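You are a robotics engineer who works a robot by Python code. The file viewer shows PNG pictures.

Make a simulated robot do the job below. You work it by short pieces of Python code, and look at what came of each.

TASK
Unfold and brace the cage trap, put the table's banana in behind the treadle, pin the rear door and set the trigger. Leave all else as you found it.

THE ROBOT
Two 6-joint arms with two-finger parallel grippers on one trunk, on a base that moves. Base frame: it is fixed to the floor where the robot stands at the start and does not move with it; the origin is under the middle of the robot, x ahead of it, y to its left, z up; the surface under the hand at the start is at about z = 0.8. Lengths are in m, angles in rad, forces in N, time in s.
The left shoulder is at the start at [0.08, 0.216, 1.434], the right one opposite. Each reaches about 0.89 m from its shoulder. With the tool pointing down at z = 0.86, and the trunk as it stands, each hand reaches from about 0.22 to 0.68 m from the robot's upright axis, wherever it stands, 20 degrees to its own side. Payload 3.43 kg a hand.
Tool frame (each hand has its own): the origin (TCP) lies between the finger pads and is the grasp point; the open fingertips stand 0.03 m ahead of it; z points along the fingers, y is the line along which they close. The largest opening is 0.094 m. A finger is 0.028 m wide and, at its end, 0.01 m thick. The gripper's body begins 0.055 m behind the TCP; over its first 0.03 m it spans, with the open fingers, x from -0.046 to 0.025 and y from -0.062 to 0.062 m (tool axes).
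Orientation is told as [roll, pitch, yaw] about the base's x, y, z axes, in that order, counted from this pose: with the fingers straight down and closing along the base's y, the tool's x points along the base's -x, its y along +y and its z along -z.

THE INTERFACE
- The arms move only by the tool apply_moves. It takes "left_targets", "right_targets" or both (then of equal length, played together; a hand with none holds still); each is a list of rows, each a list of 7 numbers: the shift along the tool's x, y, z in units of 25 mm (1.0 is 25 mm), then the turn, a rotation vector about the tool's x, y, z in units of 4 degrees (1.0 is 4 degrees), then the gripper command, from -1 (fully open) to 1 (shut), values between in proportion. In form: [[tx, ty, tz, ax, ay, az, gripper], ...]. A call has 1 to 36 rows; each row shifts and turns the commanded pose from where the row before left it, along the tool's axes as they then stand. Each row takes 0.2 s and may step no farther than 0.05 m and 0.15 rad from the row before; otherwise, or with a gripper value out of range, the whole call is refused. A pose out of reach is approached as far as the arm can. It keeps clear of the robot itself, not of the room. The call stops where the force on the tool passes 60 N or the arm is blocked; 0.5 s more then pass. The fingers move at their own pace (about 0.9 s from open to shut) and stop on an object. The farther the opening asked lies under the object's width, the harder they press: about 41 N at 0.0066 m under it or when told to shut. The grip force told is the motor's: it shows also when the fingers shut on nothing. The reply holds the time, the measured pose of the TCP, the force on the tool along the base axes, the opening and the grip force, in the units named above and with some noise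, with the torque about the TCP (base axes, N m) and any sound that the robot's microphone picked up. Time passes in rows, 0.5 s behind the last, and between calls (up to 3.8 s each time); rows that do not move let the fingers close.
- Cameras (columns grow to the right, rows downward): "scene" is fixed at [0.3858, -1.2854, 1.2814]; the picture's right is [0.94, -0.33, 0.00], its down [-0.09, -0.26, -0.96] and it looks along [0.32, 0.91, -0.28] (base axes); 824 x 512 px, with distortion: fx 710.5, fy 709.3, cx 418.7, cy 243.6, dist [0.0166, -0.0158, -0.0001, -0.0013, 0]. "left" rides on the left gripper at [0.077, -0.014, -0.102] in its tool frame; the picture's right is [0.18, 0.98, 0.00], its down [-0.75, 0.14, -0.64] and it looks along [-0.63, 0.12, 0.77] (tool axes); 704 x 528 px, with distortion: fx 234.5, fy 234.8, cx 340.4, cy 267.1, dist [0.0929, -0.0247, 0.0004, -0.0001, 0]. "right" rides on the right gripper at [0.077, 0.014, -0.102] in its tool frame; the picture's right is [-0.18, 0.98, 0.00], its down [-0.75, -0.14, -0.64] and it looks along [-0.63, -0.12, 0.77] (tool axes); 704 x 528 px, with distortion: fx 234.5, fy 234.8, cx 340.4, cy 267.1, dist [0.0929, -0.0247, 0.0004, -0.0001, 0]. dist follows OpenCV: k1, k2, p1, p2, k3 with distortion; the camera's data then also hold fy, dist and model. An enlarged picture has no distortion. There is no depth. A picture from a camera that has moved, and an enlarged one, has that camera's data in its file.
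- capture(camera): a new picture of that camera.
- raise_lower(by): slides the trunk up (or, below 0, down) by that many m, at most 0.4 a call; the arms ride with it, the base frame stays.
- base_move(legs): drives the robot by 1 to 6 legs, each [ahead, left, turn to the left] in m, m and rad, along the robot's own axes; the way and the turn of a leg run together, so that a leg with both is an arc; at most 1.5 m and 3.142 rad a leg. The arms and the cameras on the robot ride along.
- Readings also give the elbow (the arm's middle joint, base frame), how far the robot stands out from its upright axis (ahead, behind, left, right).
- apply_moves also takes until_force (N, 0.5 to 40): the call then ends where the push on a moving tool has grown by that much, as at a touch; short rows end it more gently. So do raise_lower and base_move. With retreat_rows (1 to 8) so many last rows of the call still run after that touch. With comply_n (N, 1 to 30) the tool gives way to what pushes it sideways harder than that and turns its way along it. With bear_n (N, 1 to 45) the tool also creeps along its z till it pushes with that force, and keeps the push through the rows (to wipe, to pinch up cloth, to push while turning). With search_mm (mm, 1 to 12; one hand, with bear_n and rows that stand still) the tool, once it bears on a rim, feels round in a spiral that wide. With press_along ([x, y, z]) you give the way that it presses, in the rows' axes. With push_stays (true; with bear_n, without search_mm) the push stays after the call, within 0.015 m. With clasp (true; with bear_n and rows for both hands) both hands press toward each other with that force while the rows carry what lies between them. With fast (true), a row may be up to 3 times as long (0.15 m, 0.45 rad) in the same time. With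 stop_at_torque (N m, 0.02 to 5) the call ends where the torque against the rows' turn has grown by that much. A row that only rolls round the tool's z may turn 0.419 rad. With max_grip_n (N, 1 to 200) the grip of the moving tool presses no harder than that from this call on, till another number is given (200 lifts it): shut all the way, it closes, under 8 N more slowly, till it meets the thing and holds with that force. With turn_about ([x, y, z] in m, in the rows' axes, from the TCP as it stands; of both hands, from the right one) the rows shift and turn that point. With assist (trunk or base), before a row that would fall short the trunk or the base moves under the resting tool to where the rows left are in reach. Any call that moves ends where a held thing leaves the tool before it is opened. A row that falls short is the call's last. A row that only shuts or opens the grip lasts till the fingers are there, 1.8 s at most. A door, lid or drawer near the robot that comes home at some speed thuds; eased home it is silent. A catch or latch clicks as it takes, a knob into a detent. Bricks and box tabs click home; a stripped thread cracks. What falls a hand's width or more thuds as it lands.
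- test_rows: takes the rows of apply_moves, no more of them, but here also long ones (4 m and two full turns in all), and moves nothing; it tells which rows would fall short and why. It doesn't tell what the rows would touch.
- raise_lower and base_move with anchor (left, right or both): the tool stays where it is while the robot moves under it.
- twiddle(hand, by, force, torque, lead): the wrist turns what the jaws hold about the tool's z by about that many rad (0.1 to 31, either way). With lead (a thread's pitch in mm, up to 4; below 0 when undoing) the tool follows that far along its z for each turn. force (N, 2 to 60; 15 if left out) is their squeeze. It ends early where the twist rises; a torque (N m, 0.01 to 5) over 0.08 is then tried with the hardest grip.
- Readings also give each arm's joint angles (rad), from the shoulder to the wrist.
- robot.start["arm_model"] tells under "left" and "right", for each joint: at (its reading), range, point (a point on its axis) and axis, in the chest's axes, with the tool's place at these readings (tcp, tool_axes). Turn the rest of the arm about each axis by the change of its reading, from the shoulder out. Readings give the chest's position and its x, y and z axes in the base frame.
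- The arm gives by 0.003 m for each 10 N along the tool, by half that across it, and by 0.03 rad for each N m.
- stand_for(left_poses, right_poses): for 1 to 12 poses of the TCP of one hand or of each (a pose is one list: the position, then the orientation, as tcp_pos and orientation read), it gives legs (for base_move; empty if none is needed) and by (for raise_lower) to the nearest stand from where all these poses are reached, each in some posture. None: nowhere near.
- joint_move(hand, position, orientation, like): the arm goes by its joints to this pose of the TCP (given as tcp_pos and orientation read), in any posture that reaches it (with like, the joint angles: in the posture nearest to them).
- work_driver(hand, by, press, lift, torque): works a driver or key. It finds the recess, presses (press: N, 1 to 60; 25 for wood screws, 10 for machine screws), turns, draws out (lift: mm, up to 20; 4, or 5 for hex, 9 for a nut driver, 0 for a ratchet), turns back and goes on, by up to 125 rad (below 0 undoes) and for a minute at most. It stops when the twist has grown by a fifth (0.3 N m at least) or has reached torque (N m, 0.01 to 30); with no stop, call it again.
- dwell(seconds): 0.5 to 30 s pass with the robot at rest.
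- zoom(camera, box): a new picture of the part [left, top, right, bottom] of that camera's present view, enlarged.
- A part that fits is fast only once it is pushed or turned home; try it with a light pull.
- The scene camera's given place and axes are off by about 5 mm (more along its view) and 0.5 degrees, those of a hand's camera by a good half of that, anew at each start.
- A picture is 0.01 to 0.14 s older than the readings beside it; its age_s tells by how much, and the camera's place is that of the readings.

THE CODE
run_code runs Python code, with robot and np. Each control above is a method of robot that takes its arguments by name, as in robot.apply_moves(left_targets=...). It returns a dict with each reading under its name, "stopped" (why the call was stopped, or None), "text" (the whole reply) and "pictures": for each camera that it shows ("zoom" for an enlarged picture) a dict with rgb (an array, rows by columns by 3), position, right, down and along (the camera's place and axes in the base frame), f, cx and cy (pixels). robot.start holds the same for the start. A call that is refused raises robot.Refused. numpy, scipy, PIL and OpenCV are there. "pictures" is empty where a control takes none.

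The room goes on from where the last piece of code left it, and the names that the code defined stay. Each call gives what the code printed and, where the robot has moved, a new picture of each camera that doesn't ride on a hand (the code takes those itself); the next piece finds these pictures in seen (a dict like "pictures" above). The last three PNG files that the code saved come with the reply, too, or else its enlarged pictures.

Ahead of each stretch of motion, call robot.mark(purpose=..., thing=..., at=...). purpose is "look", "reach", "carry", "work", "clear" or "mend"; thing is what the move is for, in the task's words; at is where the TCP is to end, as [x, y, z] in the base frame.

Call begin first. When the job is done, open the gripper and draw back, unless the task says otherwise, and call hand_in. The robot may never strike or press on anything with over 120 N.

Request:
begin()

```text
The code runs in /workdir/runs/start0.
clock: 0.0
left_tcp_pos: [0.568, 0.2477, 0.9973]
left_orientation: [0.001, 0.001, 0.001]
left_wrist_force: [-0.7, -0.5, 0.0]
left_ft_torque: [-0.01, 0.03, -0.02]
left_opening: 0.0943
left_gripper_force: 0.1
left_joint angles: [0.066, 0.419, 0.0, 1.536, 0.0, -1.955, -0.066]
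left_elbow: [0.2609, 0.2301, 1.1151]
right_tcp_pos: [0.4931, -0.2632, 0.9719]
right_orientation: [-0.001, 0.001, 0.0]
right_wrist_force: [-0.5, 0.1, 0.3]
right_ft_torque: [-0.04, -0.02, 0.01]
right_opening: 0.0939
right_gripper_force: 0.0
right_joint angles: [0.115, 0.202, 0.0, 1.772, 0.0, -1.976, -0.115]
right_elbow: [0.1932, -0.2278, 1.0877]
trunk travel left (down, up): [-0.766, 0.074]
robot x, y, heading: [0.0004, -0.0028, -0.003]
stands out: [0.614, 0.332, 0.31, 0.326]
chest position: [0.0, -0.0003, 1.4349]
chest axes: [[1.0, 0.0, -0.0002], [0.0, 1.0, 0.0], [0.0002, 0.0, 1.0]]
at 0 s; pictures: scene
```

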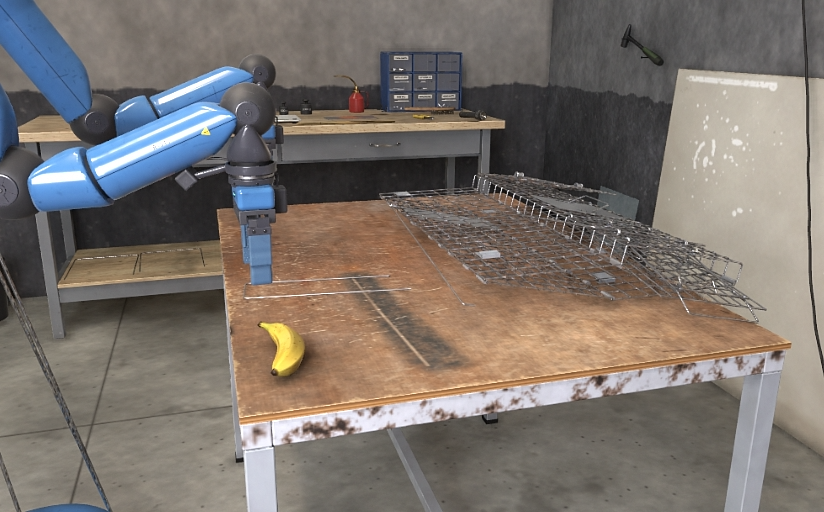

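```python
from PIL import Image
import cv2, json
def save(p,name):
    Image.fromarray(p['rgb']).save(name)
print(robot.start.keys())
print(robot.start['arm_model'])
r=robot.zoom(camera='scene',box=[360,150,780,350]); save(r['pictures']['zoom'],'z1.png'); print(r['text'])
r=robot.capture(camera='left'); save(r['pictures']['left'],'l.png'); L0=r['pictures']['left']
r=robot.capture(camera='right'); save(r['pictures']['right'],'r.png'); R0=r['pictures']['right']
print({k:v for k,v in R0.items() if k!='rgb'})
```

```text
dict_keys(['stopped', 'text', 'clock', 'left_tcp_pos', 'left_orientation', 'left_wrist_force', 'left_ft_torque', 'left_opening', 'left_gripper_force', 'left_joint angles', 'left_elbow', 'right_tcp_pos', 'right_orientation', 'right_wrist_force', 'right_ft_torque', 'right_opening', 'right_gripper_force', 'right_joint angles', 'right_elbow', 'trunk travel left (down, up)', 'robot x, y, heading', 'stands out', 'chest position', 'chest axes', 'pictures', 'arm_model'])
{'left': {'at': [0.06667, 0.41818, 0.0, 1.53659, 0.0, -1.95477, -0.06667], 'range': [[-1.8675, 1.8675], [-1.15192, 2.16421], [0.0, 0.0], [0.03491, 2.56563], [-2.86234, 2.86234], [-2.00713, 2.00713], [-3.00197, 3.00197]], 'point': [[0.0796, 0.2156, 0.1021], [0.0796, 0.2156, 0.0002], [0.1237, 0.2186, -0.0991], [0.2603, 0.2277, -0.3159], [0.3681, 0.2349, -0.3121], [0.5679, 0.2482, -0.2312], [0.5679, 0.2482, -0.3012]], 'axis': [[-0.0002, 0.0, 1.0], [0.0666, -0.9978, 0.0], [0.0, 0.0, 0.0], [0.0666, -0.9978, 0.0], [-0.925, -0.0618, -0.3748], [0.0666, -0.9978, 0.0], [-0.0003, 0.0, 1.0]], 'slides': [False, False, False, False, False, False, False], 'tcp': [0.568, 0.2482, -0.4362], 'tool_axes': [[-1.0, 0.0, -0.0003], [0.0, 1.0, 0.0], [0.0003, 0.0, -1.0]]}, 'right': {'at': [0.11589, 0.20281, 0.0, 1.77203, 0.0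, -1.97484, -0.11589], 'range': [[-1.8675, 1.8675], [-1.15192, 2.16421], [0.0, 0.0], [0.03491, 2.56563], [-2.86234, 2.86234], [-2.00713, 2.00713], [-3.00197, 3.00197]], 'point': [[0.0796, -0.2156, 0.1021], [0.0796, -0.2156, 0.0002], [0.1014, -0.2182, -0.1063], [0.1882, -0.2283, -0.3473], [0.2955, -0.2407, -0.3414], [0.4927, -0.2637, -0.2564], [0.4927, -0.2637, -0.3264]], 'axis': [[0.0002, 0.0, -1.0], [-0.1156, -0.9933, 0.0], [0.0, 0.0, 0.0], [-0.1156, -0.9933, 0.0], [0.9132, -0.1063, 0.3934], [-0.1156, -0.9933, 0.0], [0.0003, -0.0001, -1.0]], 'slides': [False, False, False, False, False, False, False], 'tcp': [0.4928, -0.2637, -0.4614], 'tool_axes': [[-1.0, 0.0, -0.0003], [0.0, 1.0, -0.0001], [0.0003, -0.0001, -1.0]]}}
1.96 times; it has an f, cx and cy of its own
{'position': array([ 0.415 , -0.2491,  1.0733]), 'right': array([ 1.840e-01,  9.829e-01, -2.000e-04]), 'down': array([ 0.753 , -0.1409,  0.6427]), 'along': array([ 0.6318, -0.1185, -0.766 ]), 'f': 234.5, 'cx': 340.4, 'cy': 267.1, 'fy': 234.8, 'dist': array([ 0.0929, -0.0247,  0.0004, -0.0001,  0.    ]), 'model': 'radial', 'age_s': 0.048}
at 0 s; pictures: z1.png, l.png, r.png
```

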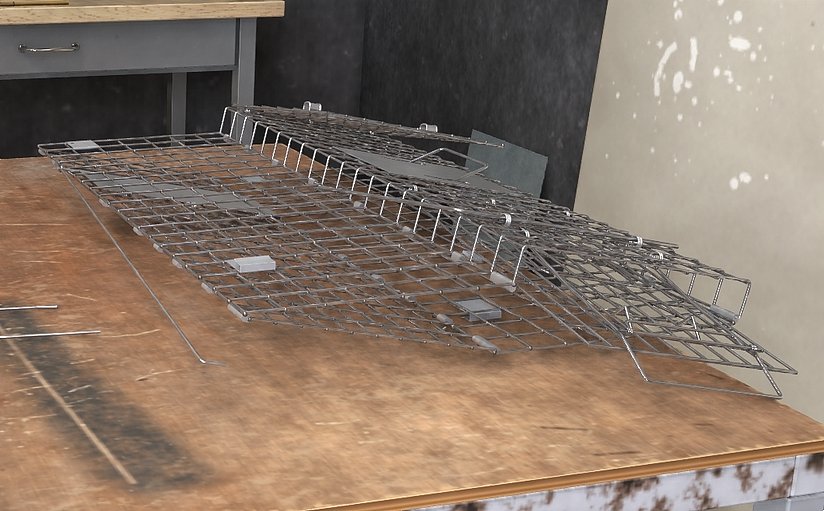

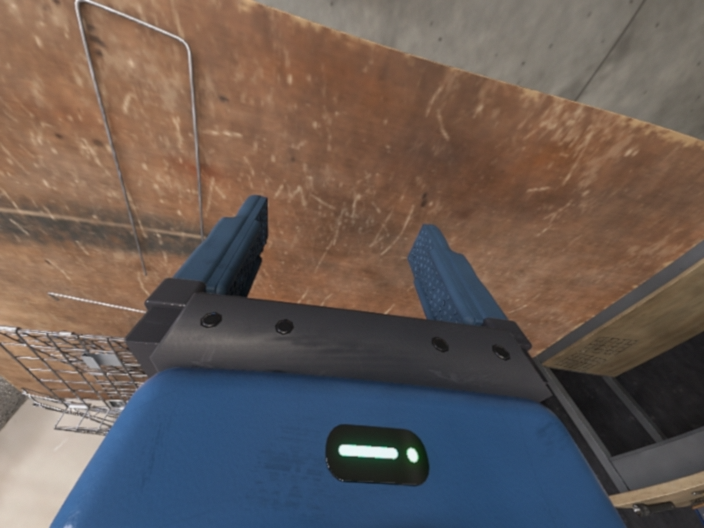

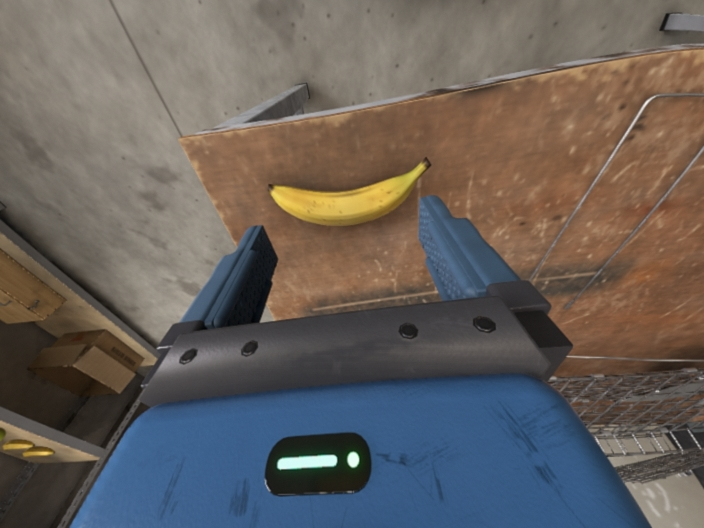

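```python
S0=robot.start['pictures']['scene']
print({k:v for k,v in S0.items() if k!='rgb'})
def zoom(cam,box,name=None):
    r=robot.zoom(camera=cam,box=[int(b) for b in box]); p=r['pictures']['zoom']
    if name: save(p,name)
    return p
Za=zoom('scene',[370,160,540,266],'z1.png')
Zb=zoom('scene',[500,160,670,266],'z2.png')
Zc=zoom('scene',[610,225,780,331],'z3.png')
print({k:v for k,v in Za.items() if k!='rgb'})
```

```text
{'position': array([ 0.3858, -1.2854,  1.2814]), 'right': array([ 0.9431, -0.3325,  0.    ]), 'down': array([-0.0933, -0.2648, -0.9598]), 'along': array([ 0.3192,  0.9052, -0.2807]), 'f': 710.5, 'cx': 418.7, 'cy': 243.6, 'fy': 709.3, 'dist': array([ 0.0166, -0.0158, -0.0001, -0.0013,  0.    ]), 'model': 'radial', 'age_s': 0.057}
{'position': array([ 0.3858, -1.2854,  1.2814]), 'right': array([ 0.9431, -0.3325,  0.    ]), 'down': array([-0.0933, -0.2648, -0.9598]), 'along': array([ 0.3192,  0.9052, -0.2807]), 'f': 3420.4, 'cx': 236.9, 'cy': 402.9, 'age_s': 0.057}
at 0 s; pictures: z1.png, z2.png, z3.png
```

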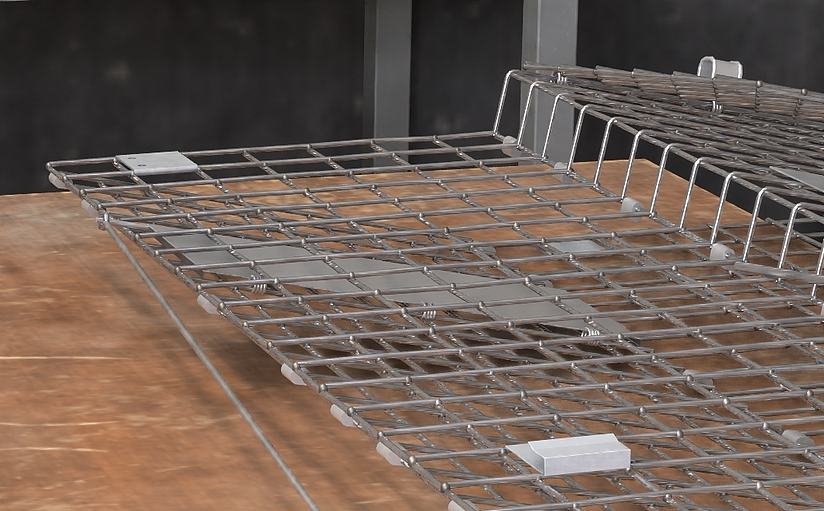

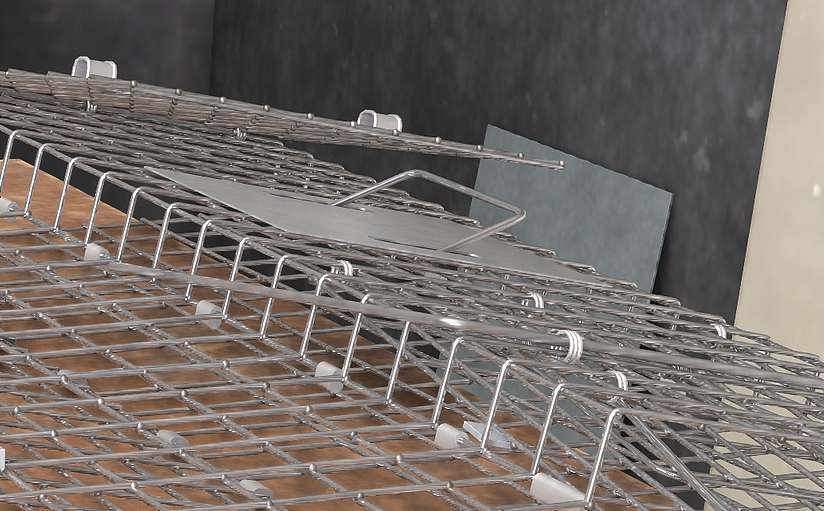

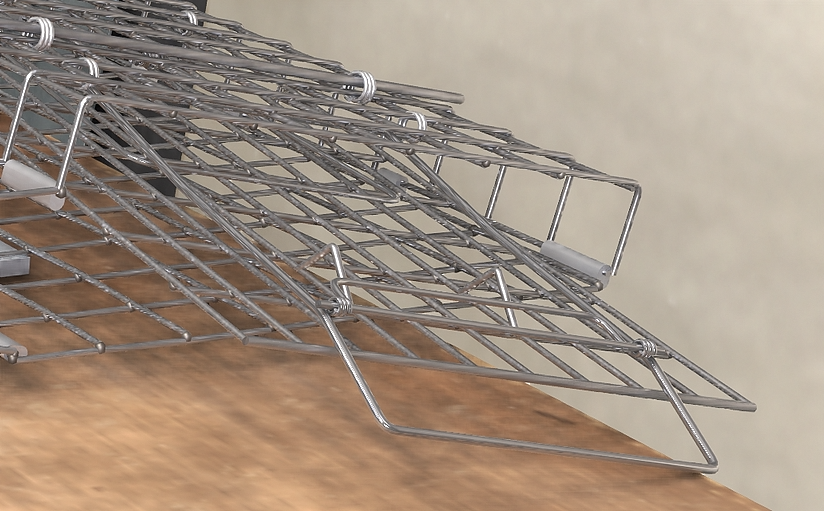

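```python
Zd=zoom('scene',[450,235,650,359],'z1.png')
Ze=zoom('scene',[230,240,480,395],'z2.png')
Zf=zoom('scene',[560,195,700,282],'z3.png')
```

```text
at 0 s; pictures: z1.png, z2.png, z3.png
```

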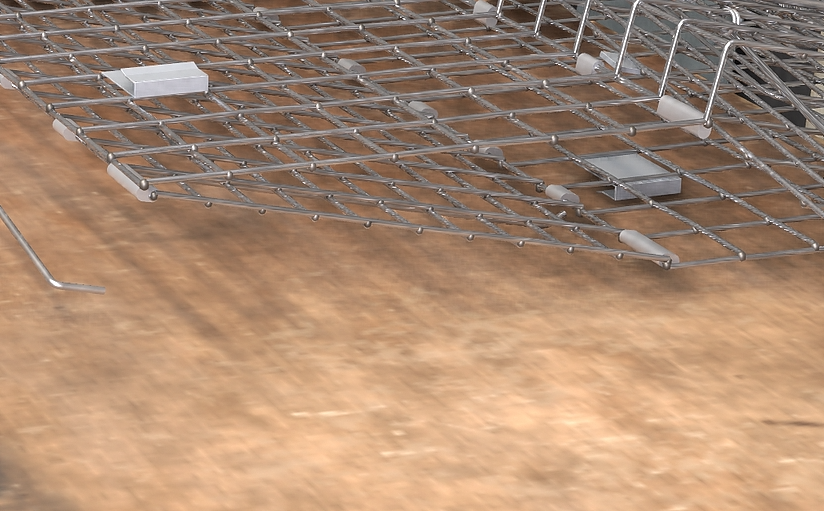

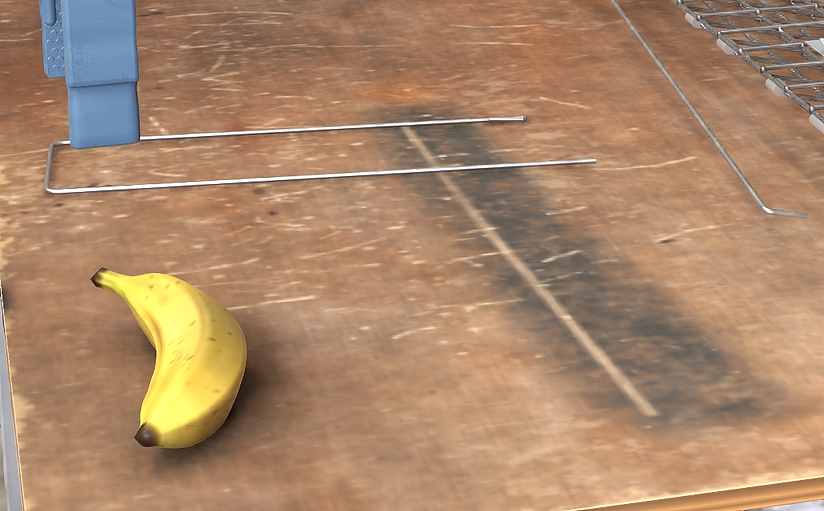

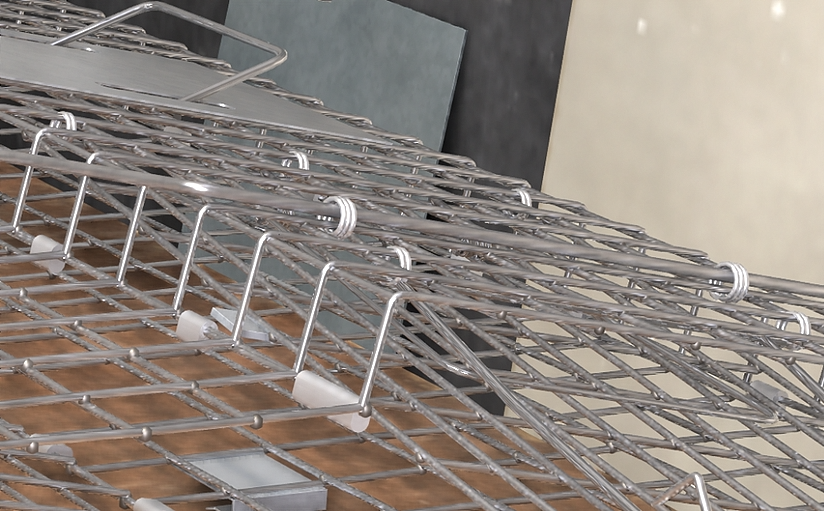

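```python
Zg=zoom('left',[0,270,200,450],'z1.png')
Zh=zoom('right',[520,330,704,500],'z2.png')
Zi=zoom('scene',[460,160,600,247],'z3.png')
```

```text
at 0 s; pictures: z1.png, z2.png, z3.png
```

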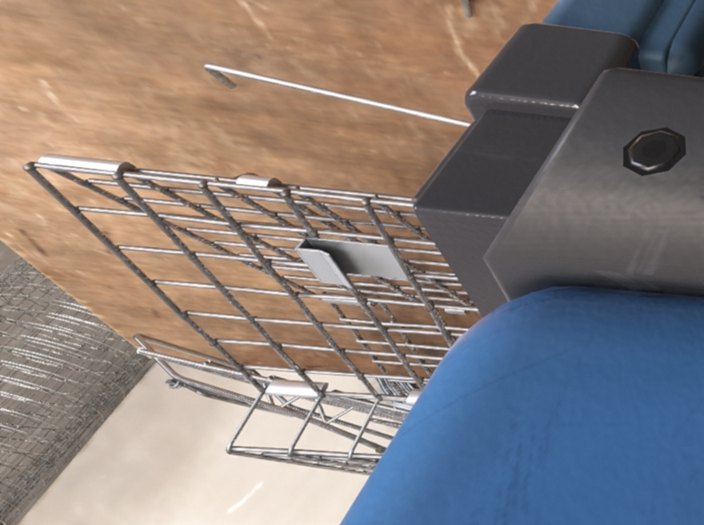

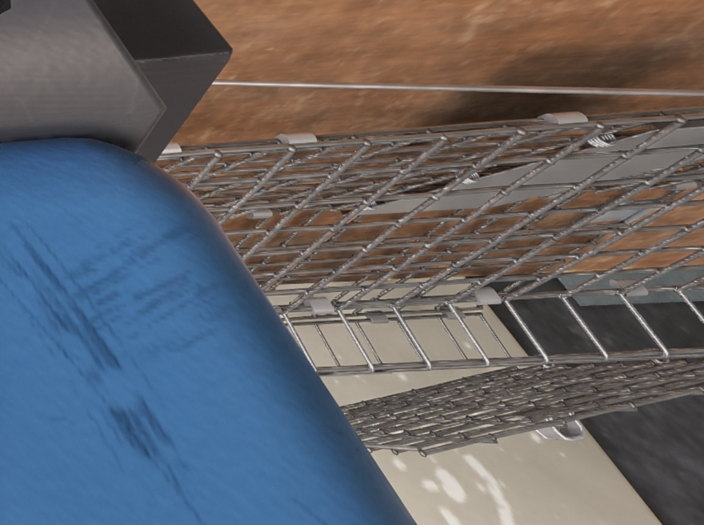

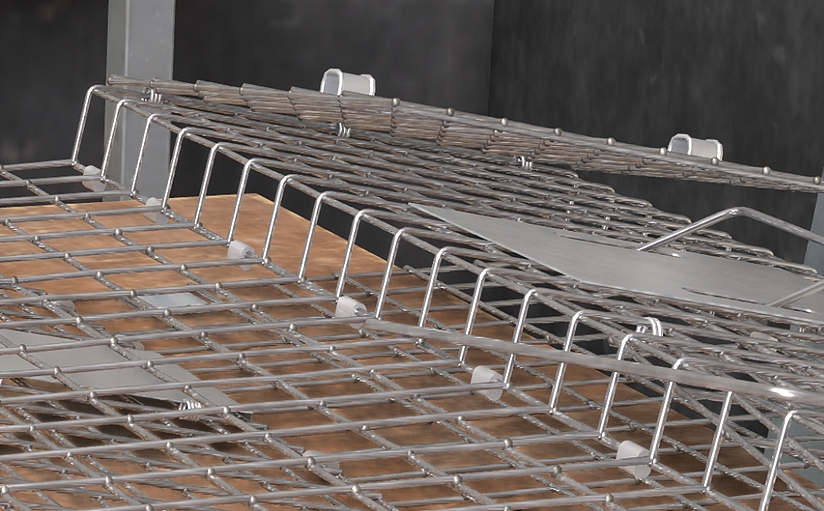

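```python
np.set_printoptions(precision=4,suppress=True,linewidth=160)
def ray(p,u,v):
    fx=p['f']; fy=p.get('fy',fx)
    if 'dist' in p and p['dist'] is not None:
        K=np.array([[fx,0,p['cx']],[0,fy,p['cy']],[0,0,1.]])
        x,y=cv2.undistortPointsIter(np.array([[[u,v]]],float),K,np.array(p['dist'],float),None,None,(3,100,1e-9))[0,0] if hasattr(cv2,'undistortPointsIter') else cv2.undistortPoints(np.array([[[u,v]]],float),K,np.array(p['dist'],float))[0,0]
    else:
        x=(u-p['cx'])/fx; y=(v-p['cy'])/fy
    d=np.array(p['along'])+x*np.array(p['right'])+y*np.array(p['down'])
    return np.array(p['position'],float),d/np.linalg.norm(d)
def onz(p,u,v,z=0.8):
    o,d=ray(p,u,v); return o+d*(z-o[2])/d[2]
def onplane(p,u,v,p0,n):
    o,d=ray(p,u,v); return o+d*np.dot(np.array(p0)-o,n)/np.dot(d,n)
def proj(p,X):
    X=np.atleast_2d(X)-np.array(p['position'])
    z=X@np.array(p['along']); x=X@np.array(p['right'])/z; y=X@np.array(p['down'])/z
    if 'dist' in p and p['dist'] is not None:
        k1,k2,p1,p2,k3=p['dist']; r2=x*x+y*y; s=1+k1*r2+k2*r2*r2+k3*r2**3
        x,y=x*s+2*p1*x*y+p2*(r2+2*x*x), y*s+p1*(r2+2*y*y)+2*p2*x*y
    return np.stack([p['f']*x+p['cx'],p.get('fy',p['f'])*y+p['cy']],1)
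def tri(*obs):
    A=np.zeros((3,3));b=np.zeros(3);rs=[]
    for p,u,v in obs:
        o,d=ray(p,u,v); M=np.eye(3)-np.outer(d,d);A+=M;b+=M@o;rs.append((o,M))
    X=np.linalg.solve(A,b)
    return X,np.array([np.linalg.norm(M@(X-o)) for o,M in rs])
print('table corner',tri((S0,239,419),(R0,180,138)))
print('banana tips',tri((Ze,97,278),(R0,427,161)),tri((Ze,142,436),(R0,270,187)))
print('pin corner',tri((Ze,48,190),(R0,652,96),(L0,78,2)), tri((Ze,52,144),(L0,188,42)))
print('rod bend',tri((Zd,55,285),(Zg,207,67)),'tip',tri((Zd,105,290),(Zg,233,86)))
print('A front',tri((Zd,144,184),(Zg,29,166)))
print('B front',tri((Zd,707,123),(Zg,262,388)))
print('top corner',tri((Zd,730,42),(Zg,229,450)))
for n,uv in dict(c1=(239,419),c2=(791,343),c3=(217,209),c4=(503,193)).items(): print(n,onz(S0,*uv))
print('C',onz(Zd,668,264,0.803),'D',onz(Zc,606,285,0.803),'bail',onz(Zc,714,468,0.803))
```

```text
table corner (array([ 0.4426, -0.4204,  0.797 ]), array([0.0021, 0.0021]))
banana tips (array([ 0.4999, -0.1797,  0.8276]), array([0.0009, 0.0009])) (array([ 0.4981, -0.3428,  0.8185]), array([0.0012, 0.0012]))
pin corner (array([0.4968, 0.0183, 0.803 ]), array([0.0019, 0.0025, 0.0039])) (array([0.5075, 0.1006, 0.8034]), array([0.0011, 0.0011]))
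rod bend (array([ 0.8656, -0.1716,  0.8143]), array([0.002, 0.002])) tip (array([ 0.8886, -0.1734,  0.8091]), array([0.0013, 0.0013]))
A front (array([ 0.8862, -0.2159,  0.8732]), array([0.0013, 0.0013]))
B front (array([ 1.1579, -0.2287,  0.8752]), array([0.0015, 0.0015]))
top corner (array([ 1.168 , -0.2266,  0.9121]), array([0.0019, 0.0019]))
c1 [ 0.4401 -0.4261  0.8   ]
c2 [ 1.3135 -0.4801  0.8   ]
c3 [0.5023 0.7972 0.8   ]
c4 [1.3788 0.7212 0.8   ]
C [ 1.1507 -0.2177  0.803 ] D [ 1.4322 -0.2274  0.803 ] bail [ 1.324  -0.3983  0.803 ]
at 0 s; pictures: none, as the robot has not moved
```

```python
Zj=zoom('scene',[0,240,436,511],'z1.png')
for y in (-0.25,-0.15,0,0.15,0.25):
    print(y,[onplane(S0,u,v,[0,y,0],[0,1,0]) for u,v in [(0,258),(105,510),(0,450),(20,510),(60,505)]])
print('wall foot',onz(S0,720,390,0),onz(S0,823,465,0),'bench leg',onz(S0,57,336,0))
print('table legs',onz(S0,238,461,0),onz(S0,490,422,0))
Zk=zoom('right',[0,0,704,264],'z2.png')
Zl=zoom('scene',[370,180,470,242],'z3.png')
```

```text
-0.25 [array([ 0.1634, -0.25  ,  0.9975]), array([ 0.2448, -0.25  ,  0.586 ]), array([ 0.1228, -0.25  ,  0.7163]), array([ 0.1338, -0.25  ,  0.614 ]), array([ 0.186 , -0.25  ,  0.6096])]
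-0.15 [array([ 0.142 , -0.15  ,  0.9701]), array([ 0.2312, -0.15  ,  0.5189]), array([ 0.0974, -0.15  ,  0.6617]), array([ 0.1095, -0.15  ,  0.5495]), array([ 0.1667, -0.15  ,  0.5447])]
0 [array([0.1097, 0.    , 0.929 ]), array([0.2108, 0.    , 0.4181]), array([0.0593, 0.    , 0.5798]), array([0.0729, 0.    , 0.4528]), array([0.1377, 0.    , 0.4474])]
0.15 [array([0.0775, 0.15  , 0.8878]), array([0.1903, 0.15  , 0.3174]), array([0.0212, 0.15  , 0.498 ]), array([0.0364, 0.15  , 0.3561]), array([0.1088, 0.15  , 0.35  ])]
0.25 [array([0.0561, 0.25  , 0.8604]), array([0.1767, 0.25  , 0.2502]), array([-0.0042,  0.25  ,  0.4434]), array([0.0121, 0.25  , 0.2917]), array([0.0895, 0.25  , 0.2851])]
wall foot [2.2591 0.6155 0.    ] [2.2119 0.1161 0.    ] bench leg [-0.1533  2.0012  0.    ]
table legs [0.5012 0.7426 0.    ] [1.3443 0.6917 0.    ]
at 0 s; pictures: z1.png, z2.png, z3.png
```

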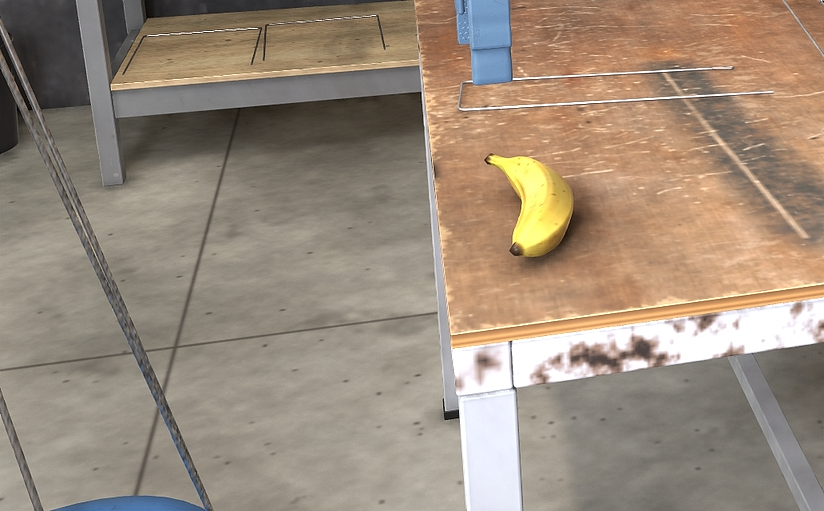

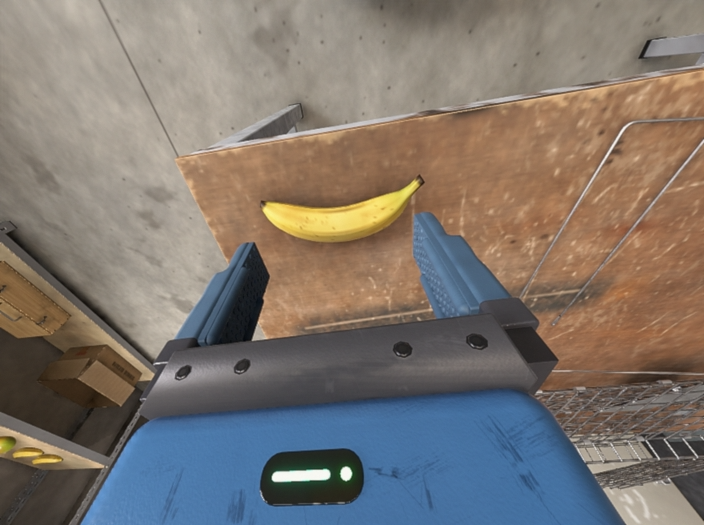

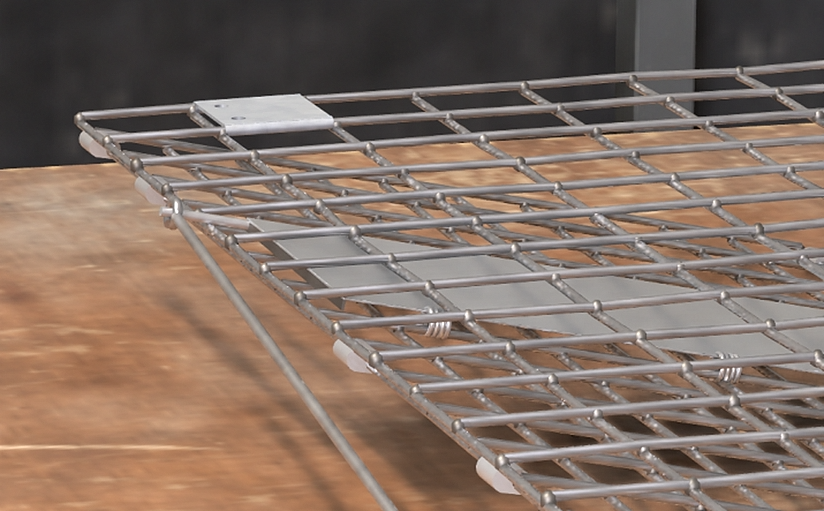

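```python
print(proj(S0,[R0['position'],L0['position'],robot.start['right_tcp_pos'],robot.start['left_tcp_pos']]))
Zm=zoom('scene',[140,130,400,292],'z1.png')
Af=onz(Zd,144,184,0.874); Ar=onz(Zl,80,118,0.874); print('Af',Af,'Ar',Ar,np.linalg.norm(Ar-Af),np.degrees(np.arctan2(-(Ar-Af)[0],(Ar-Af)[1])))
Bf=onz(Zd,707,123,0.876); Br=onz(Zi,75,162,0.876); print('Bf',Bf,'Br',Br,np.linalg.norm(Br-Bf))
Tf=onz(Zd,730,42,0.912); Tr=onz(Zi,91,88,0.912); print('Tf',Tf,'Tr',Tr)
print([onz(Zd,u,v,0.874) for u,v in [(144,184),(230,174),(311,165),(395,156),(475,148),(555,139),(632,131),(707,123)]])
print([onz(Zd,u,v,0.874) for u,v in [(144,184),(111,157),(80,131),(50,107),(21,83)]])
print('pin tips',onz(Ze,596,161,0.802),onz(Ze,526,118,0.802),'corners',onz(Ze,48,190,0.802),onz(Ze,52,144,0.802))
Zn=zoom('scene',[655,250,780,328],'z2.png')
Zo=zoom('scene',[510,180,630,255],'z3.png')
```

```text
[[194.1103 188.8759]
 [221.6645 127.5757]
 [256.3588 254.7071]
 [261.0371 173.6207]]
Af [ 0.8832 -0.221   0.874 ] Ar [0.9072 0.5074 0.874 ] 0.728801185534038 -1.8915063549028701
Bf [ 1.1533 -0.2343  0.876 ] Br [1.173  0.4965 0.876 ] 0.7310551272642236
Tf [ 1.164  -0.2314  0.912 ] Tr [1.1785 0.4923 0.912 ]
[array([ 0.8832, -0.221 ,  0.874 ]), array([ 0.9232, -0.2213,  0.874 ]), array([ 0.9615, -0.2222,  0.874 ]), array([ 1.0016, -0.2235,  0.874 ]), array([ 1.0401, -0.2255,  0.874 ]), array([ 1.0801, -0.2262,  0.874 ]), array([ 1.1187, -0.2278,  0.874 ]), array([ 1.1571, -0.2291,  0.874 ])]
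[array([ 0.8832, -0.221 ,  0.874 ]), array([ 0.8845, -0.1837,  0.874 ]), array([ 0.8862, -0.1458,  0.874 ]), array([ 0.8872, -0.1088,  0.874 ]), array([ 0.8887, -0.07  ,  0.874 ])]
pin tips [ 0.8109 -0.035   0.802 ] [0.7949 0.055  0.802 ] corners [0.4957 0.0241 0.802 ] [0.5068 0.1045 0.802 ]
at 0 s; pictures: z1.png, z2.png, z3.png
```

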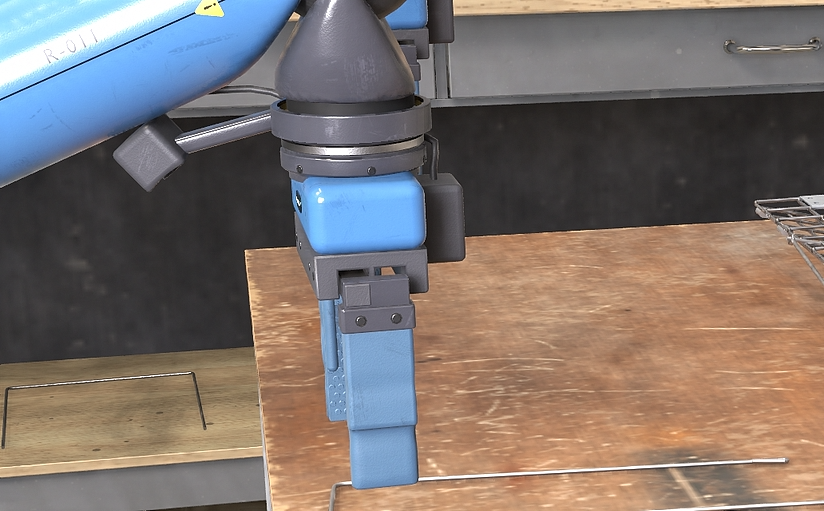

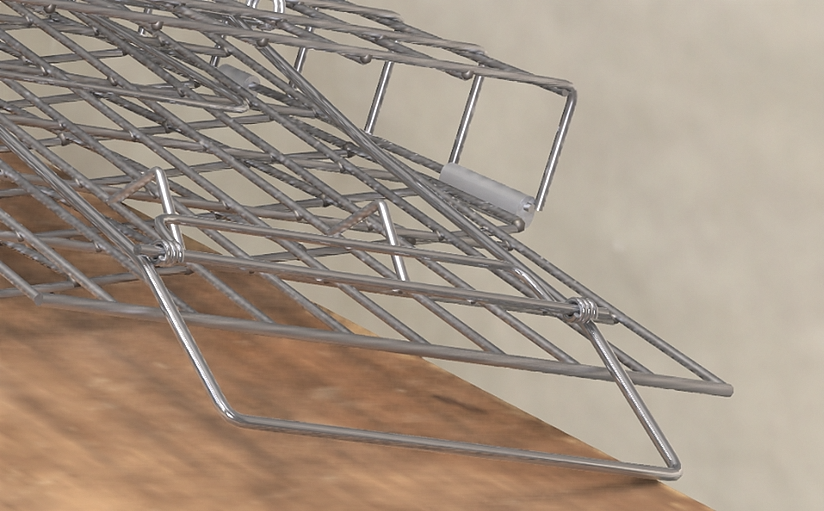

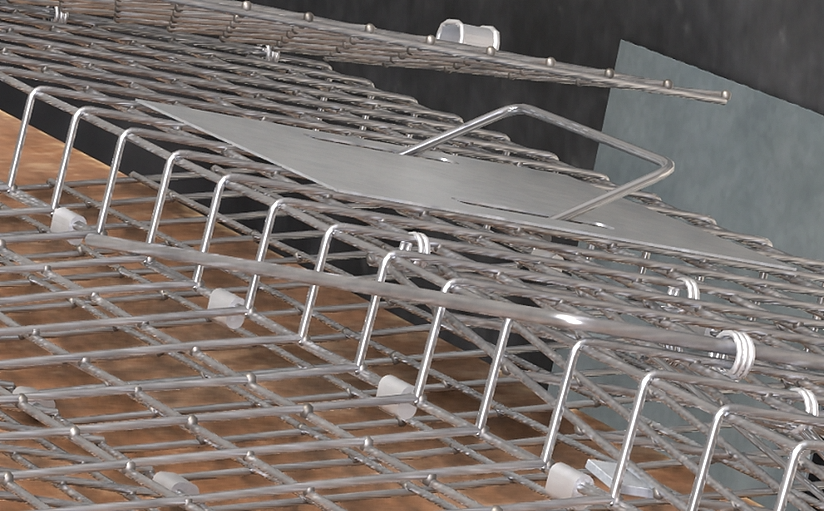

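```python
from scipy.spatial.transform import Rotation as Rot
yaw=np.radians(-1.9); U=np.array([np.cos(yaw),np.sin(yaw),0]); V=np.array([-np.sin(yaw),np.cos(yaw),0]); Z=np.array([0,0,1.])
O=Af.copy(); O[2]=0.8
def loc(X): X=np.array(X)-O; return np.array([X@U,X@V,X@Z])
for n,p,uv in [('A',Zd,(144,184)),('A2',Zd,(153,196)),('B',Zd,(707,123)),('T1',Zd,(730,42)),('C',Zd,(668,264)),('D',Zn,(520,226)),('Dlip',Zn,(541,207)),('T2',Zn,(572,88))]:
    print(n,loc(onplane(p,*uv,O,V)))
T1=onplane(Zd,730,42,O,V);T2=onplane(Zn,572,88,O,V); e=(T2-T1)/np.linalg.norm(T2-T1); nt=np.cross(e,V); print(np.linalg.norm(T2-T1),e,nt)
def top(p,u,v,h=0):
    X=onplane(p,u,v,T1+h*nt,nt); return X,np.array([(X-T1)@e,(X-T1)@V])
for n,p,uv,h in [('hf1',Zo,(400,153),0.003),('hf2',Zo,(552,218),0.003),('pl1',Zo,(135,100),0.003),('pl2',Zo,(338,192),0.003),('pl3',Zo,(795,270),0.003),('ringa',Zf,(65,124),0),('ringb',Zf,(297,162),0),('ringc',Zf,(522,200),0),('ringd',Zf,(400,260),0),('ringe',Zf,(798,326),0),('br1',Zf,(340,212),0.006),('br2',Zf,(730,278),0.006),('brbend',Zf,(200,186),0.006),('rear',Zi,(91,88),0),('rr1',Zi,(153,97),0),('rr2',Zi,(343,131),0),('rr3',Zi,(526,163),0)]:
    print(n,*top(p,*uv,h))
h1=top(Zo,400,153,0.003)[0];h2=top(Zo,552,218,0.003)[0]
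hb1=onplane(Zo,518,106,h1,V);hb2=onplane(Zo,668,165,h2,V);print(hb1,hb2,(hb1-T1)@nt,(hb1-T1)@e,(hb2-T1)@nt,(hb2-T1)@e)
```

```text
A [0.    0.    0.074]
A2 [ 0.0043 -0.      0.0682]
B [0.2734 0.     0.0744]
T1 [0.2818 0.     0.1116]
C [ 0.2591 -0.      0.0083]
D [0.5348 0.     0.0078]
Dlip [ 0.5417 -0.      0.0131]
T2 [0.5473 0.     0.0505]
0.27249625458836335 [ 0.974  -0.0323 -0.2244] [ 0.2242 -0.0074  0.9745]
hf1 [1.3057 0.2102 0.8856] [0.1288 0.445 ]
hf2 [1.3039 0.1071 0.8853] [0.1305 0.3418]
pl1 [1.207  0.2297 0.9085] [0.0269 0.4612]
pl2 [1.2042 0.0821 0.908 ] [0.0291 0.3136]
pl3 [1.3855 0.0804 0.8663] [0.215  0.3178]
ringa [1.1916 0.0114 0.9073] [0.0192 0.2425]
ringb [1.2941 0.0123 0.8837] [0.1243 0.2468]
ringc [1.3965 0.0103 0.8601] [0.2294 0.2481]
ringd [ 1.2119 -0.1668  0.9013] [0.0462 0.0651]
ringe [ 1.372  -0.1743  0.8644] [0.2106 0.0629]
br1 [ 1.2165 -0.1254  0.9067] [0.0481 0.1066]
br2 [ 1.3767 -0.1327  0.8698] [0.2126 0.1046]
brbend [ 1.1651 -0.1181  0.9186] [-0.0049  0.1122]
rear [1.1707 0.4748 0.9156] [-0.018   0.7049]
rr1 [1.2069 0.484  0.9074] [0.0189 0.7153]
rr2 [1.3086 0.4853 0.884 ] [0.1231 0.72  ]
rr3 [1.4124 0.49   0.8602] [0.2294 0.7282]
[1.3531 0.2087 0.9   ] [1.3481 0.1056 0.9009] 0.027600396641206393 0.17180423668169204 0.02814201294820683 0.17010646621198633
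at 0 s; pictures: none, as the robot has not moved
```

```python
from scipy.spatial.transform import Slerp
from scipy.optimize import least_squares
from scipy.interpolate import CubicSpline, PchipInterpolator
RD=np.diag([-1.,1,-1])
ST=dict(robot.start)
def upd(r):
    for k,v in r.items():
        if k not in('pictures',): ST[k]=v
    return r
def o2R(o): return Rot.from_euler('xyz',o).as_matrix()@RD
def R2o(R): return Rot.from_matrix(R@RD).as_euler('xyz')
def pose(h): return np.array(ST[h+'_tcp_pos'],float),o2R(ST[h+'_orientation'])
def unit(v): v=np.array(v,float); return v/np.linalg.norm(v)
def Rzx(z,x):
    z=unit(z); x=np.array(x,float); x=unit(x-z*(x@z)); return np.stack([x,np.cross(z,x),z],1)
def Rzy(z,y):
    z=unit(z); y=np.array(y,float); y=unit(y-z*(y@z)); return np.stack([np.cross(y,z),y,z],1)
def rot(ax,deg): return Rot.from_rotvec(unit(ax)*np.radians(deg)).as_matrix()
AM=robot.start['arm_model']
def fk(h,q):
    m=AM[h]; R=np.eye(3); t=np.zeros(3); pts=[]
    for i in range(7):
        p=np.array(m['point'][i]); a=np.array(m['axis'][i]); pts.append(R@p+t)
        if np.linalg.norm(a)<0.5: continue
        Ri=Rot.from_rotvec(unit(a)*(q[i]-m['at'][i])).as_matrix()
        t=t+R@(p-Ri@p); R=R@Ri
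    return R@np.array(m['tcp'])+t,R@np.array(m['tool_axes']).T,np.array(pts)
IDX=[0,1,3,4,5,6]
def stand(): 
    x,y,hd=ST['robot x, y, heading']; return (x,y,hd,ST['chest position'][2])
def ik(h,P,R,st=None,q0=None):
    st=st or stand(); Rb=rot(Z,np.degrees(st[2])); c=np.array([st[0],st[1],st[3]])
    p=Rb.T@(np.array(P)-c); Rr=Rb.T@R
    q0=np.array(ST[h+'_joint angles'] if q0 is None else q0,float)
    rg=np.array(AM[h]['range'])[IDX]
    def f(x):
        q=np.zeros(7);q[IDX]=x; a,b,_=fk(h,q)
        return np.r_[a-p,0.2*Rot.from_matrix(b@Rr.T).as_rotvec(),1e-4*(x-q0[IDX])]
    s=least_squares(f,np.clip(q0[IDX],rg[:,0]+1e-3,rg[:,1]-1e-3),bounds=(rg[:,0],rg[:,1]))
    q=np.zeros(7);q[IDX]=s.x; pts=fk(h,q)[2]@Rb.T+c
    return q,np.linalg.norm(s.fun[:6]),pts
def gcmd(w): return float(np.clip(1-2*w/0.094,-1,1))
GR={'left':-1.0,'right':-1.0}
def rows_from(P0,R0_,seq):
    rows=[]
    for P,R,g in seq:
        rows.append(list(R0_.T@(P-P0)/0.025)+list(Rot.from_matrix(R0_.T@R).as_rotvec()/np.radians(4))+[float(g)]); P0,R0_=P,R
    return [[float(x) for x in r] for r in rows]
def path(P0,R0_,g0,wps,n=None,ds=0.035,da=0.12,ease=True):
    Ps=[P0]+[np.array(w[0],float) for w in wps]; Rs=[R0_]+[w[1] for w in wps]; gs=[g0]
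    for w in wps: gs.append(w[2] if len(w)>2 and w[2] is not None else gs[-1])
    c=[max(np.linalg.norm(Ps[i+1]-Ps[i])/ds,Rot.from_matrix(Rs[i].T@Rs[i+1]).magnitude()/da,1e-3) for i in range(len(wps))]
    s=np.r_[0,np.cumsum(c)]
    need=max(1,int(np.ceil(s[-1]*(1.2 if ease else 1))))
    if n is None: n=need
    t=np.arange(1,n+1)/n
    if ease and n>3: t=t-0.2*np.sin(2*np.pi*t)/(2*np.pi)
    t=np.clip(t*s[-1],0,s[-1])
    PP=PchipInterpolator(s,np.array(Ps))(t) if len(Ps)>2 else np.array([Ps[0]+(Ps[1]-Ps[0])*x/s[-1] for x in t])
    RR=Slerp(s,Rot.from_matrix(np.array(Rs)))(t).as_matrix()
    return [(PP[i],RR[i],np.interp(t[i],s,gs)) for i in range(n)]
def show(r,hands=('left','right')):
    print('t',r.get('clock'),'stopped:',r['stopped'])
    for h in hands:
        print(' ',h,r[h+'_tcp_pos'],r[h+'_orientation'],'F',r[h+'_wrist_force'],'T',r[h+'_ft_torque'],'open',r[h+'_opening'],r[h+'_gripper_force'],'q',r[h+'_joint angles'])
    known=('clock','left_','right_','trunk','robot x','stands out','chest')
    for l in r['text'].split('\n'):
        if not l.startswith(known) or 'mean' in l: print('  >',l)
def plan(left=None,right=None,n=None,hold=0,start=None,**k):
    W={h:w for h,w in (('left',left),('right',right)) if w}
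    st={h:(start[h] if start and h in start else pose(h)) for h in W}
    if n is None: n=max(len(path(*st[h],GR[h],W[h],**k)) for h in W)
    out={}
    for h in W:
        seq=path(*st[h],GR[h],W[h],n=n,**k); seq+= [seq[-1]]*hold
        out[h]=(seq,rows_from(*st[h],seq))
    return out
def test(pl):
    print(robot.test_rows(**{h+'_targets':v[1][:36] for h,v in pl.items()})['text'])
def run(pl,quiet=False,**k):
    n=len(next(iter(pl.values()))[1])
    for i in range(0,n,36):
        r=upd(robot.apply_moves(**{h+'_targets':v[1][i:i+36] for h,v in pl.items()},**k))
        for h,v in pl.items(): GR[h]=v[1][min(i+35,n-1)][6]
        if r['stopped']: break
    if not quiet: show(r,tuple(pl))
    return r
def chk(pl,st=None,every=3):
    for h,(seq,rows) in pl.items():
        q=None
        for i,(P,R,g) in enumerate(seq):
            q,e_,pts=ik(h,P,R,st,q)
            if i%every==0 or i==len(seq)-1 or e_>1e-3: print(h,i,P,'q',q.round(2),'err %.4f'%e_,'el',pts[3].round(3),'wr',pts[5].round(3))
def W(u,v,z): return O+u*U+v*V+z*Z
st1=(0.275,0.0,np.radians(-22),1.30)
for sgn in (1,-1):
  for tilt in (45,):
    zt=np.sin(np.radians(tilt))*U-np.cos(np.radians(tilt))*Z
    Rg=Rzx(zt,sgn*V)
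    for P in (W(0.282,0.394,0.112)-0.1*zt,W(0.282,0.394,0.112)-0.012*zt,W(-0.008,0.394,0.32)-0.012*zt):
        q,e_,pts=ik('left',P,Rg,st1); print(sgn,tilt,P,q.round(2),round(e_,4),pts[3],pts[5])
zt=unit([np.cos(np.radians(35)),0.1,-np.sin(np.radians(35))])
for P in ([0.70,-0.2,1.05],[0.84,-0.08,0.90]):
    q,e_,pts=ik('right',P,Rzy(zt,V),st1); print(P,q.round(2),round(e_,4),pts[3],pts[5])
```

```text
1 45 [1.1074 0.1658 0.9827] [ 0.39  0.59  0.    1.44  0.03 -1.25 -1.6 ] 0.0 [0.6617 0.1704 1.0194] [0.9625 0.1707 1.1277]
1 45 [1.1696 0.1637 0.9205] [ 0.38  0.76  0.    0.94  0.03 -0.91 -1.61] 0.0 [0.7051 0.1694 1.0618] [1.0247 0.1686 1.0655]
1 45 [0.8798 0.1734 1.1285] [ 0.41  0.38  0.    2.44  0.05 -2.01 -1.59] 0.0066 [0.597  0.1746 0.9767] [0.7325 0.1783 1.2663]
-1 45 [1.1074 0.1658 0.9827] [ 0.38  0.59  0.    1.44  0.03 -1.25  1.54] 0.0 [0.6617 0.1703 1.0194] [0.9625 0.1705 1.1277]
-1 45 [1.1696 0.1637 0.9205] [ 0.38  0.76  0.    0.94  0.03 -0.91  1.53] 0.0 [0.7051 0.1694 1.0618] [1.0247 0.1685 1.0655]
-1 45 [0.8798 0.1734 1.1285] [ 0.41  0.38  0.    2.44  0.05 -2.01  1.55] 0.0066 [0.597  0.1746 0.9767] [0.7325 0.1782 1.2663]
[0.7, -0.2, 1.05] [-0.42  0.01  0.    2.47  0.07 -1.52  0.04] 0.0 [ 0.3096 -0.2284  0.9383] [ 0.5329 -0.2204  1.167 ]
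[0.84, -0.08, 0.9] [-0.69  0.21  0.    1.68 -0.19 -0.94  0.31] 0.0 [ 0.3744 -0.1959  0.9534] [ 0.6729 -0.1004  1.017 ]
at 0 s; pictures: none, as the robot has not moved
```

```python
st1=(0.275,0.0,np.radians(-22),1.33)
def to_now(P,R,st):
    s0=stand(); Rb=rot(Z,np.degrees(st[2])); R0_=rot(Z,np.degrees(s0[2]))
    M=R0_@Rb.T
    return M@(np.array(P)-np.array([st[0],st[1],st[3]]))+np.array([s0[0],s0[1],s0[3]]),M@R
def ztilt(t): return np.sin(np.radians(t))*U-np.cos(np.radians(t))*Z
Rg=Rzx(ztilt(42),V); Pg=W(0.282,0.394,0.112)
Pl,Rl=to_now(Pg-0.10*ztilt(42),Rg,st1)
Pr,Rr=to_now([0.67,-0.16,1.03],Rzy(unit([np.cos(np.radians(38)),0.1,-np.sin(np.radians(38))]),V),st1)
print(Pl,Pr)
pl=plan(left=[(Pl,Rl,gcmd(0.022))],right=[(Pr,Rr,gcmd(0.03))])
test(pl)
robot.mark(purpose='reach',thing='cage trap',at=[float(x) for x in Pg])
r=run(pl); print(r['stands out'],r['chest position'])
def cap(c,name=None):
    p=robot.capture(camera=c)['pictures'][c]
    if name: save(p,name)
    return p
L1=cap('left','l.png'); R1=cap('right','r.png')
```

```text
[0.715  0.4619 1.0912] [ 0.4266 -0.0045  1.1349]
every row is in reach
t 3.6 stopped: None
  left [0.7136, 0.4634, 1.0911] [0.73, -0.003, -1.221] F [-0.4, -0.7, -0.7] T [-0.02, 0.02, 0.01] open 0.0225 0.0 q [0.379, 0.602, 0.0, 1.361, 0.021, -1.232, -1.597]
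  right [0.4265, -0.0066, 1.136] [0.132, -0.909, 0.345] F [0.3, 0.1, -0.4] T [-0.03, 0.0, 0.01] open 0.0302 0.0 q [-0.569, -0.14, 0.0, 2.466, -0.049, -1.41, 0.145]
  > left joints allow a turn about the tool's z of: [1.396, -4.538]
  > right joints allow a turn about the tool's z of: [2.793, -3.142]
[0.752, 0.332, 0.533, 0.312] [-0.0002, -0.0004, 1.4349]
at 4 s; pictures: scene, l.png, r.png
```

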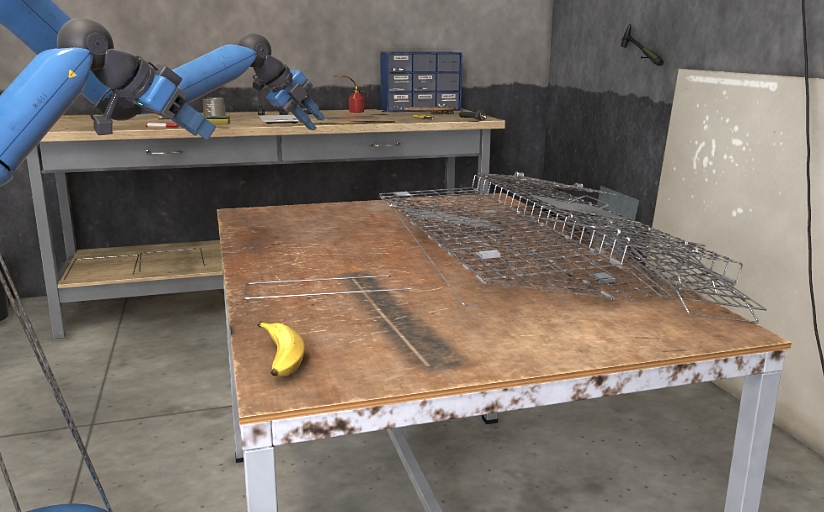

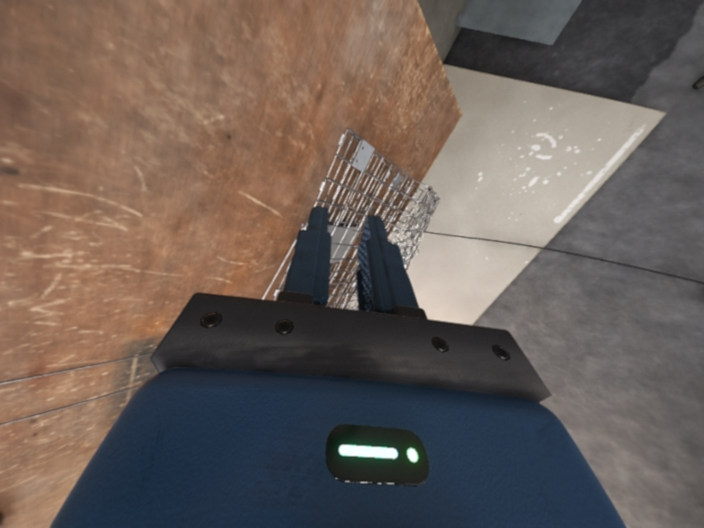

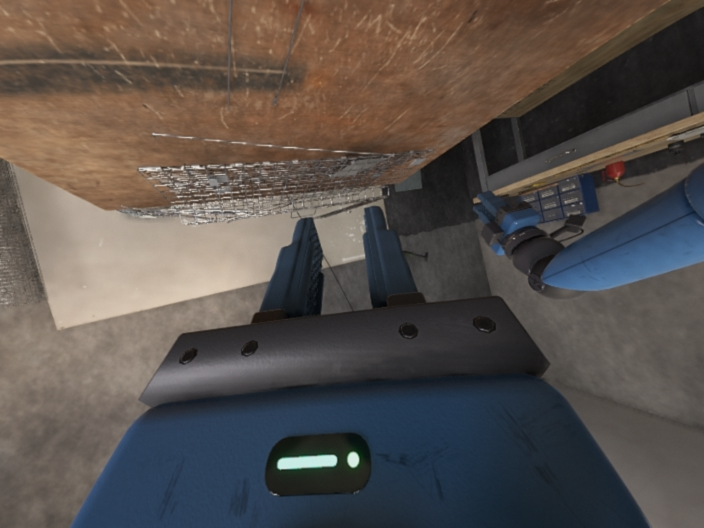

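```python
def saver(p,name,k=2):
    Image.fromarray(np.rot90(p['rgb'],k).copy()).save(name)
def flip(p,k=2):
    q=dict(p); 
    for _ in range(k%4):
        h,w=q['rgb'].shape[:2]
        q=dict(q,rgb=np.rot90(q['rgb']).copy(),right=np.array(q['down']),down=-np.array(q['right']),cx=q['cy'],cy=w-1-q['cx'])
        if 'fy' in q: q['f'],q['fy']=q['fy'],q['f']
        if 'dist' in q: d=np.array(q['dist']).copy(); d[2:4]=0; q['dist']=d
    return q
def upright(p):
    return max((flip(p,k) for k in range(4)),key=lambda q:-q['down'][2]-0.3*q['down'][0])
def zoomu(cam,box,name=None):
    p=upright(zoom(cam,box))
    if name: save(p,name)
    return p
A1=zoomu('right',[110,120,280,247],'z1.png')
A2=zoomu('right',[270,115,440,242],'z2.png')
A3=zoomu('left',[300,115,460,235],'z3.png')
```

```text
at 4 s; pictures: z1.png, z2.png, z3.png
```

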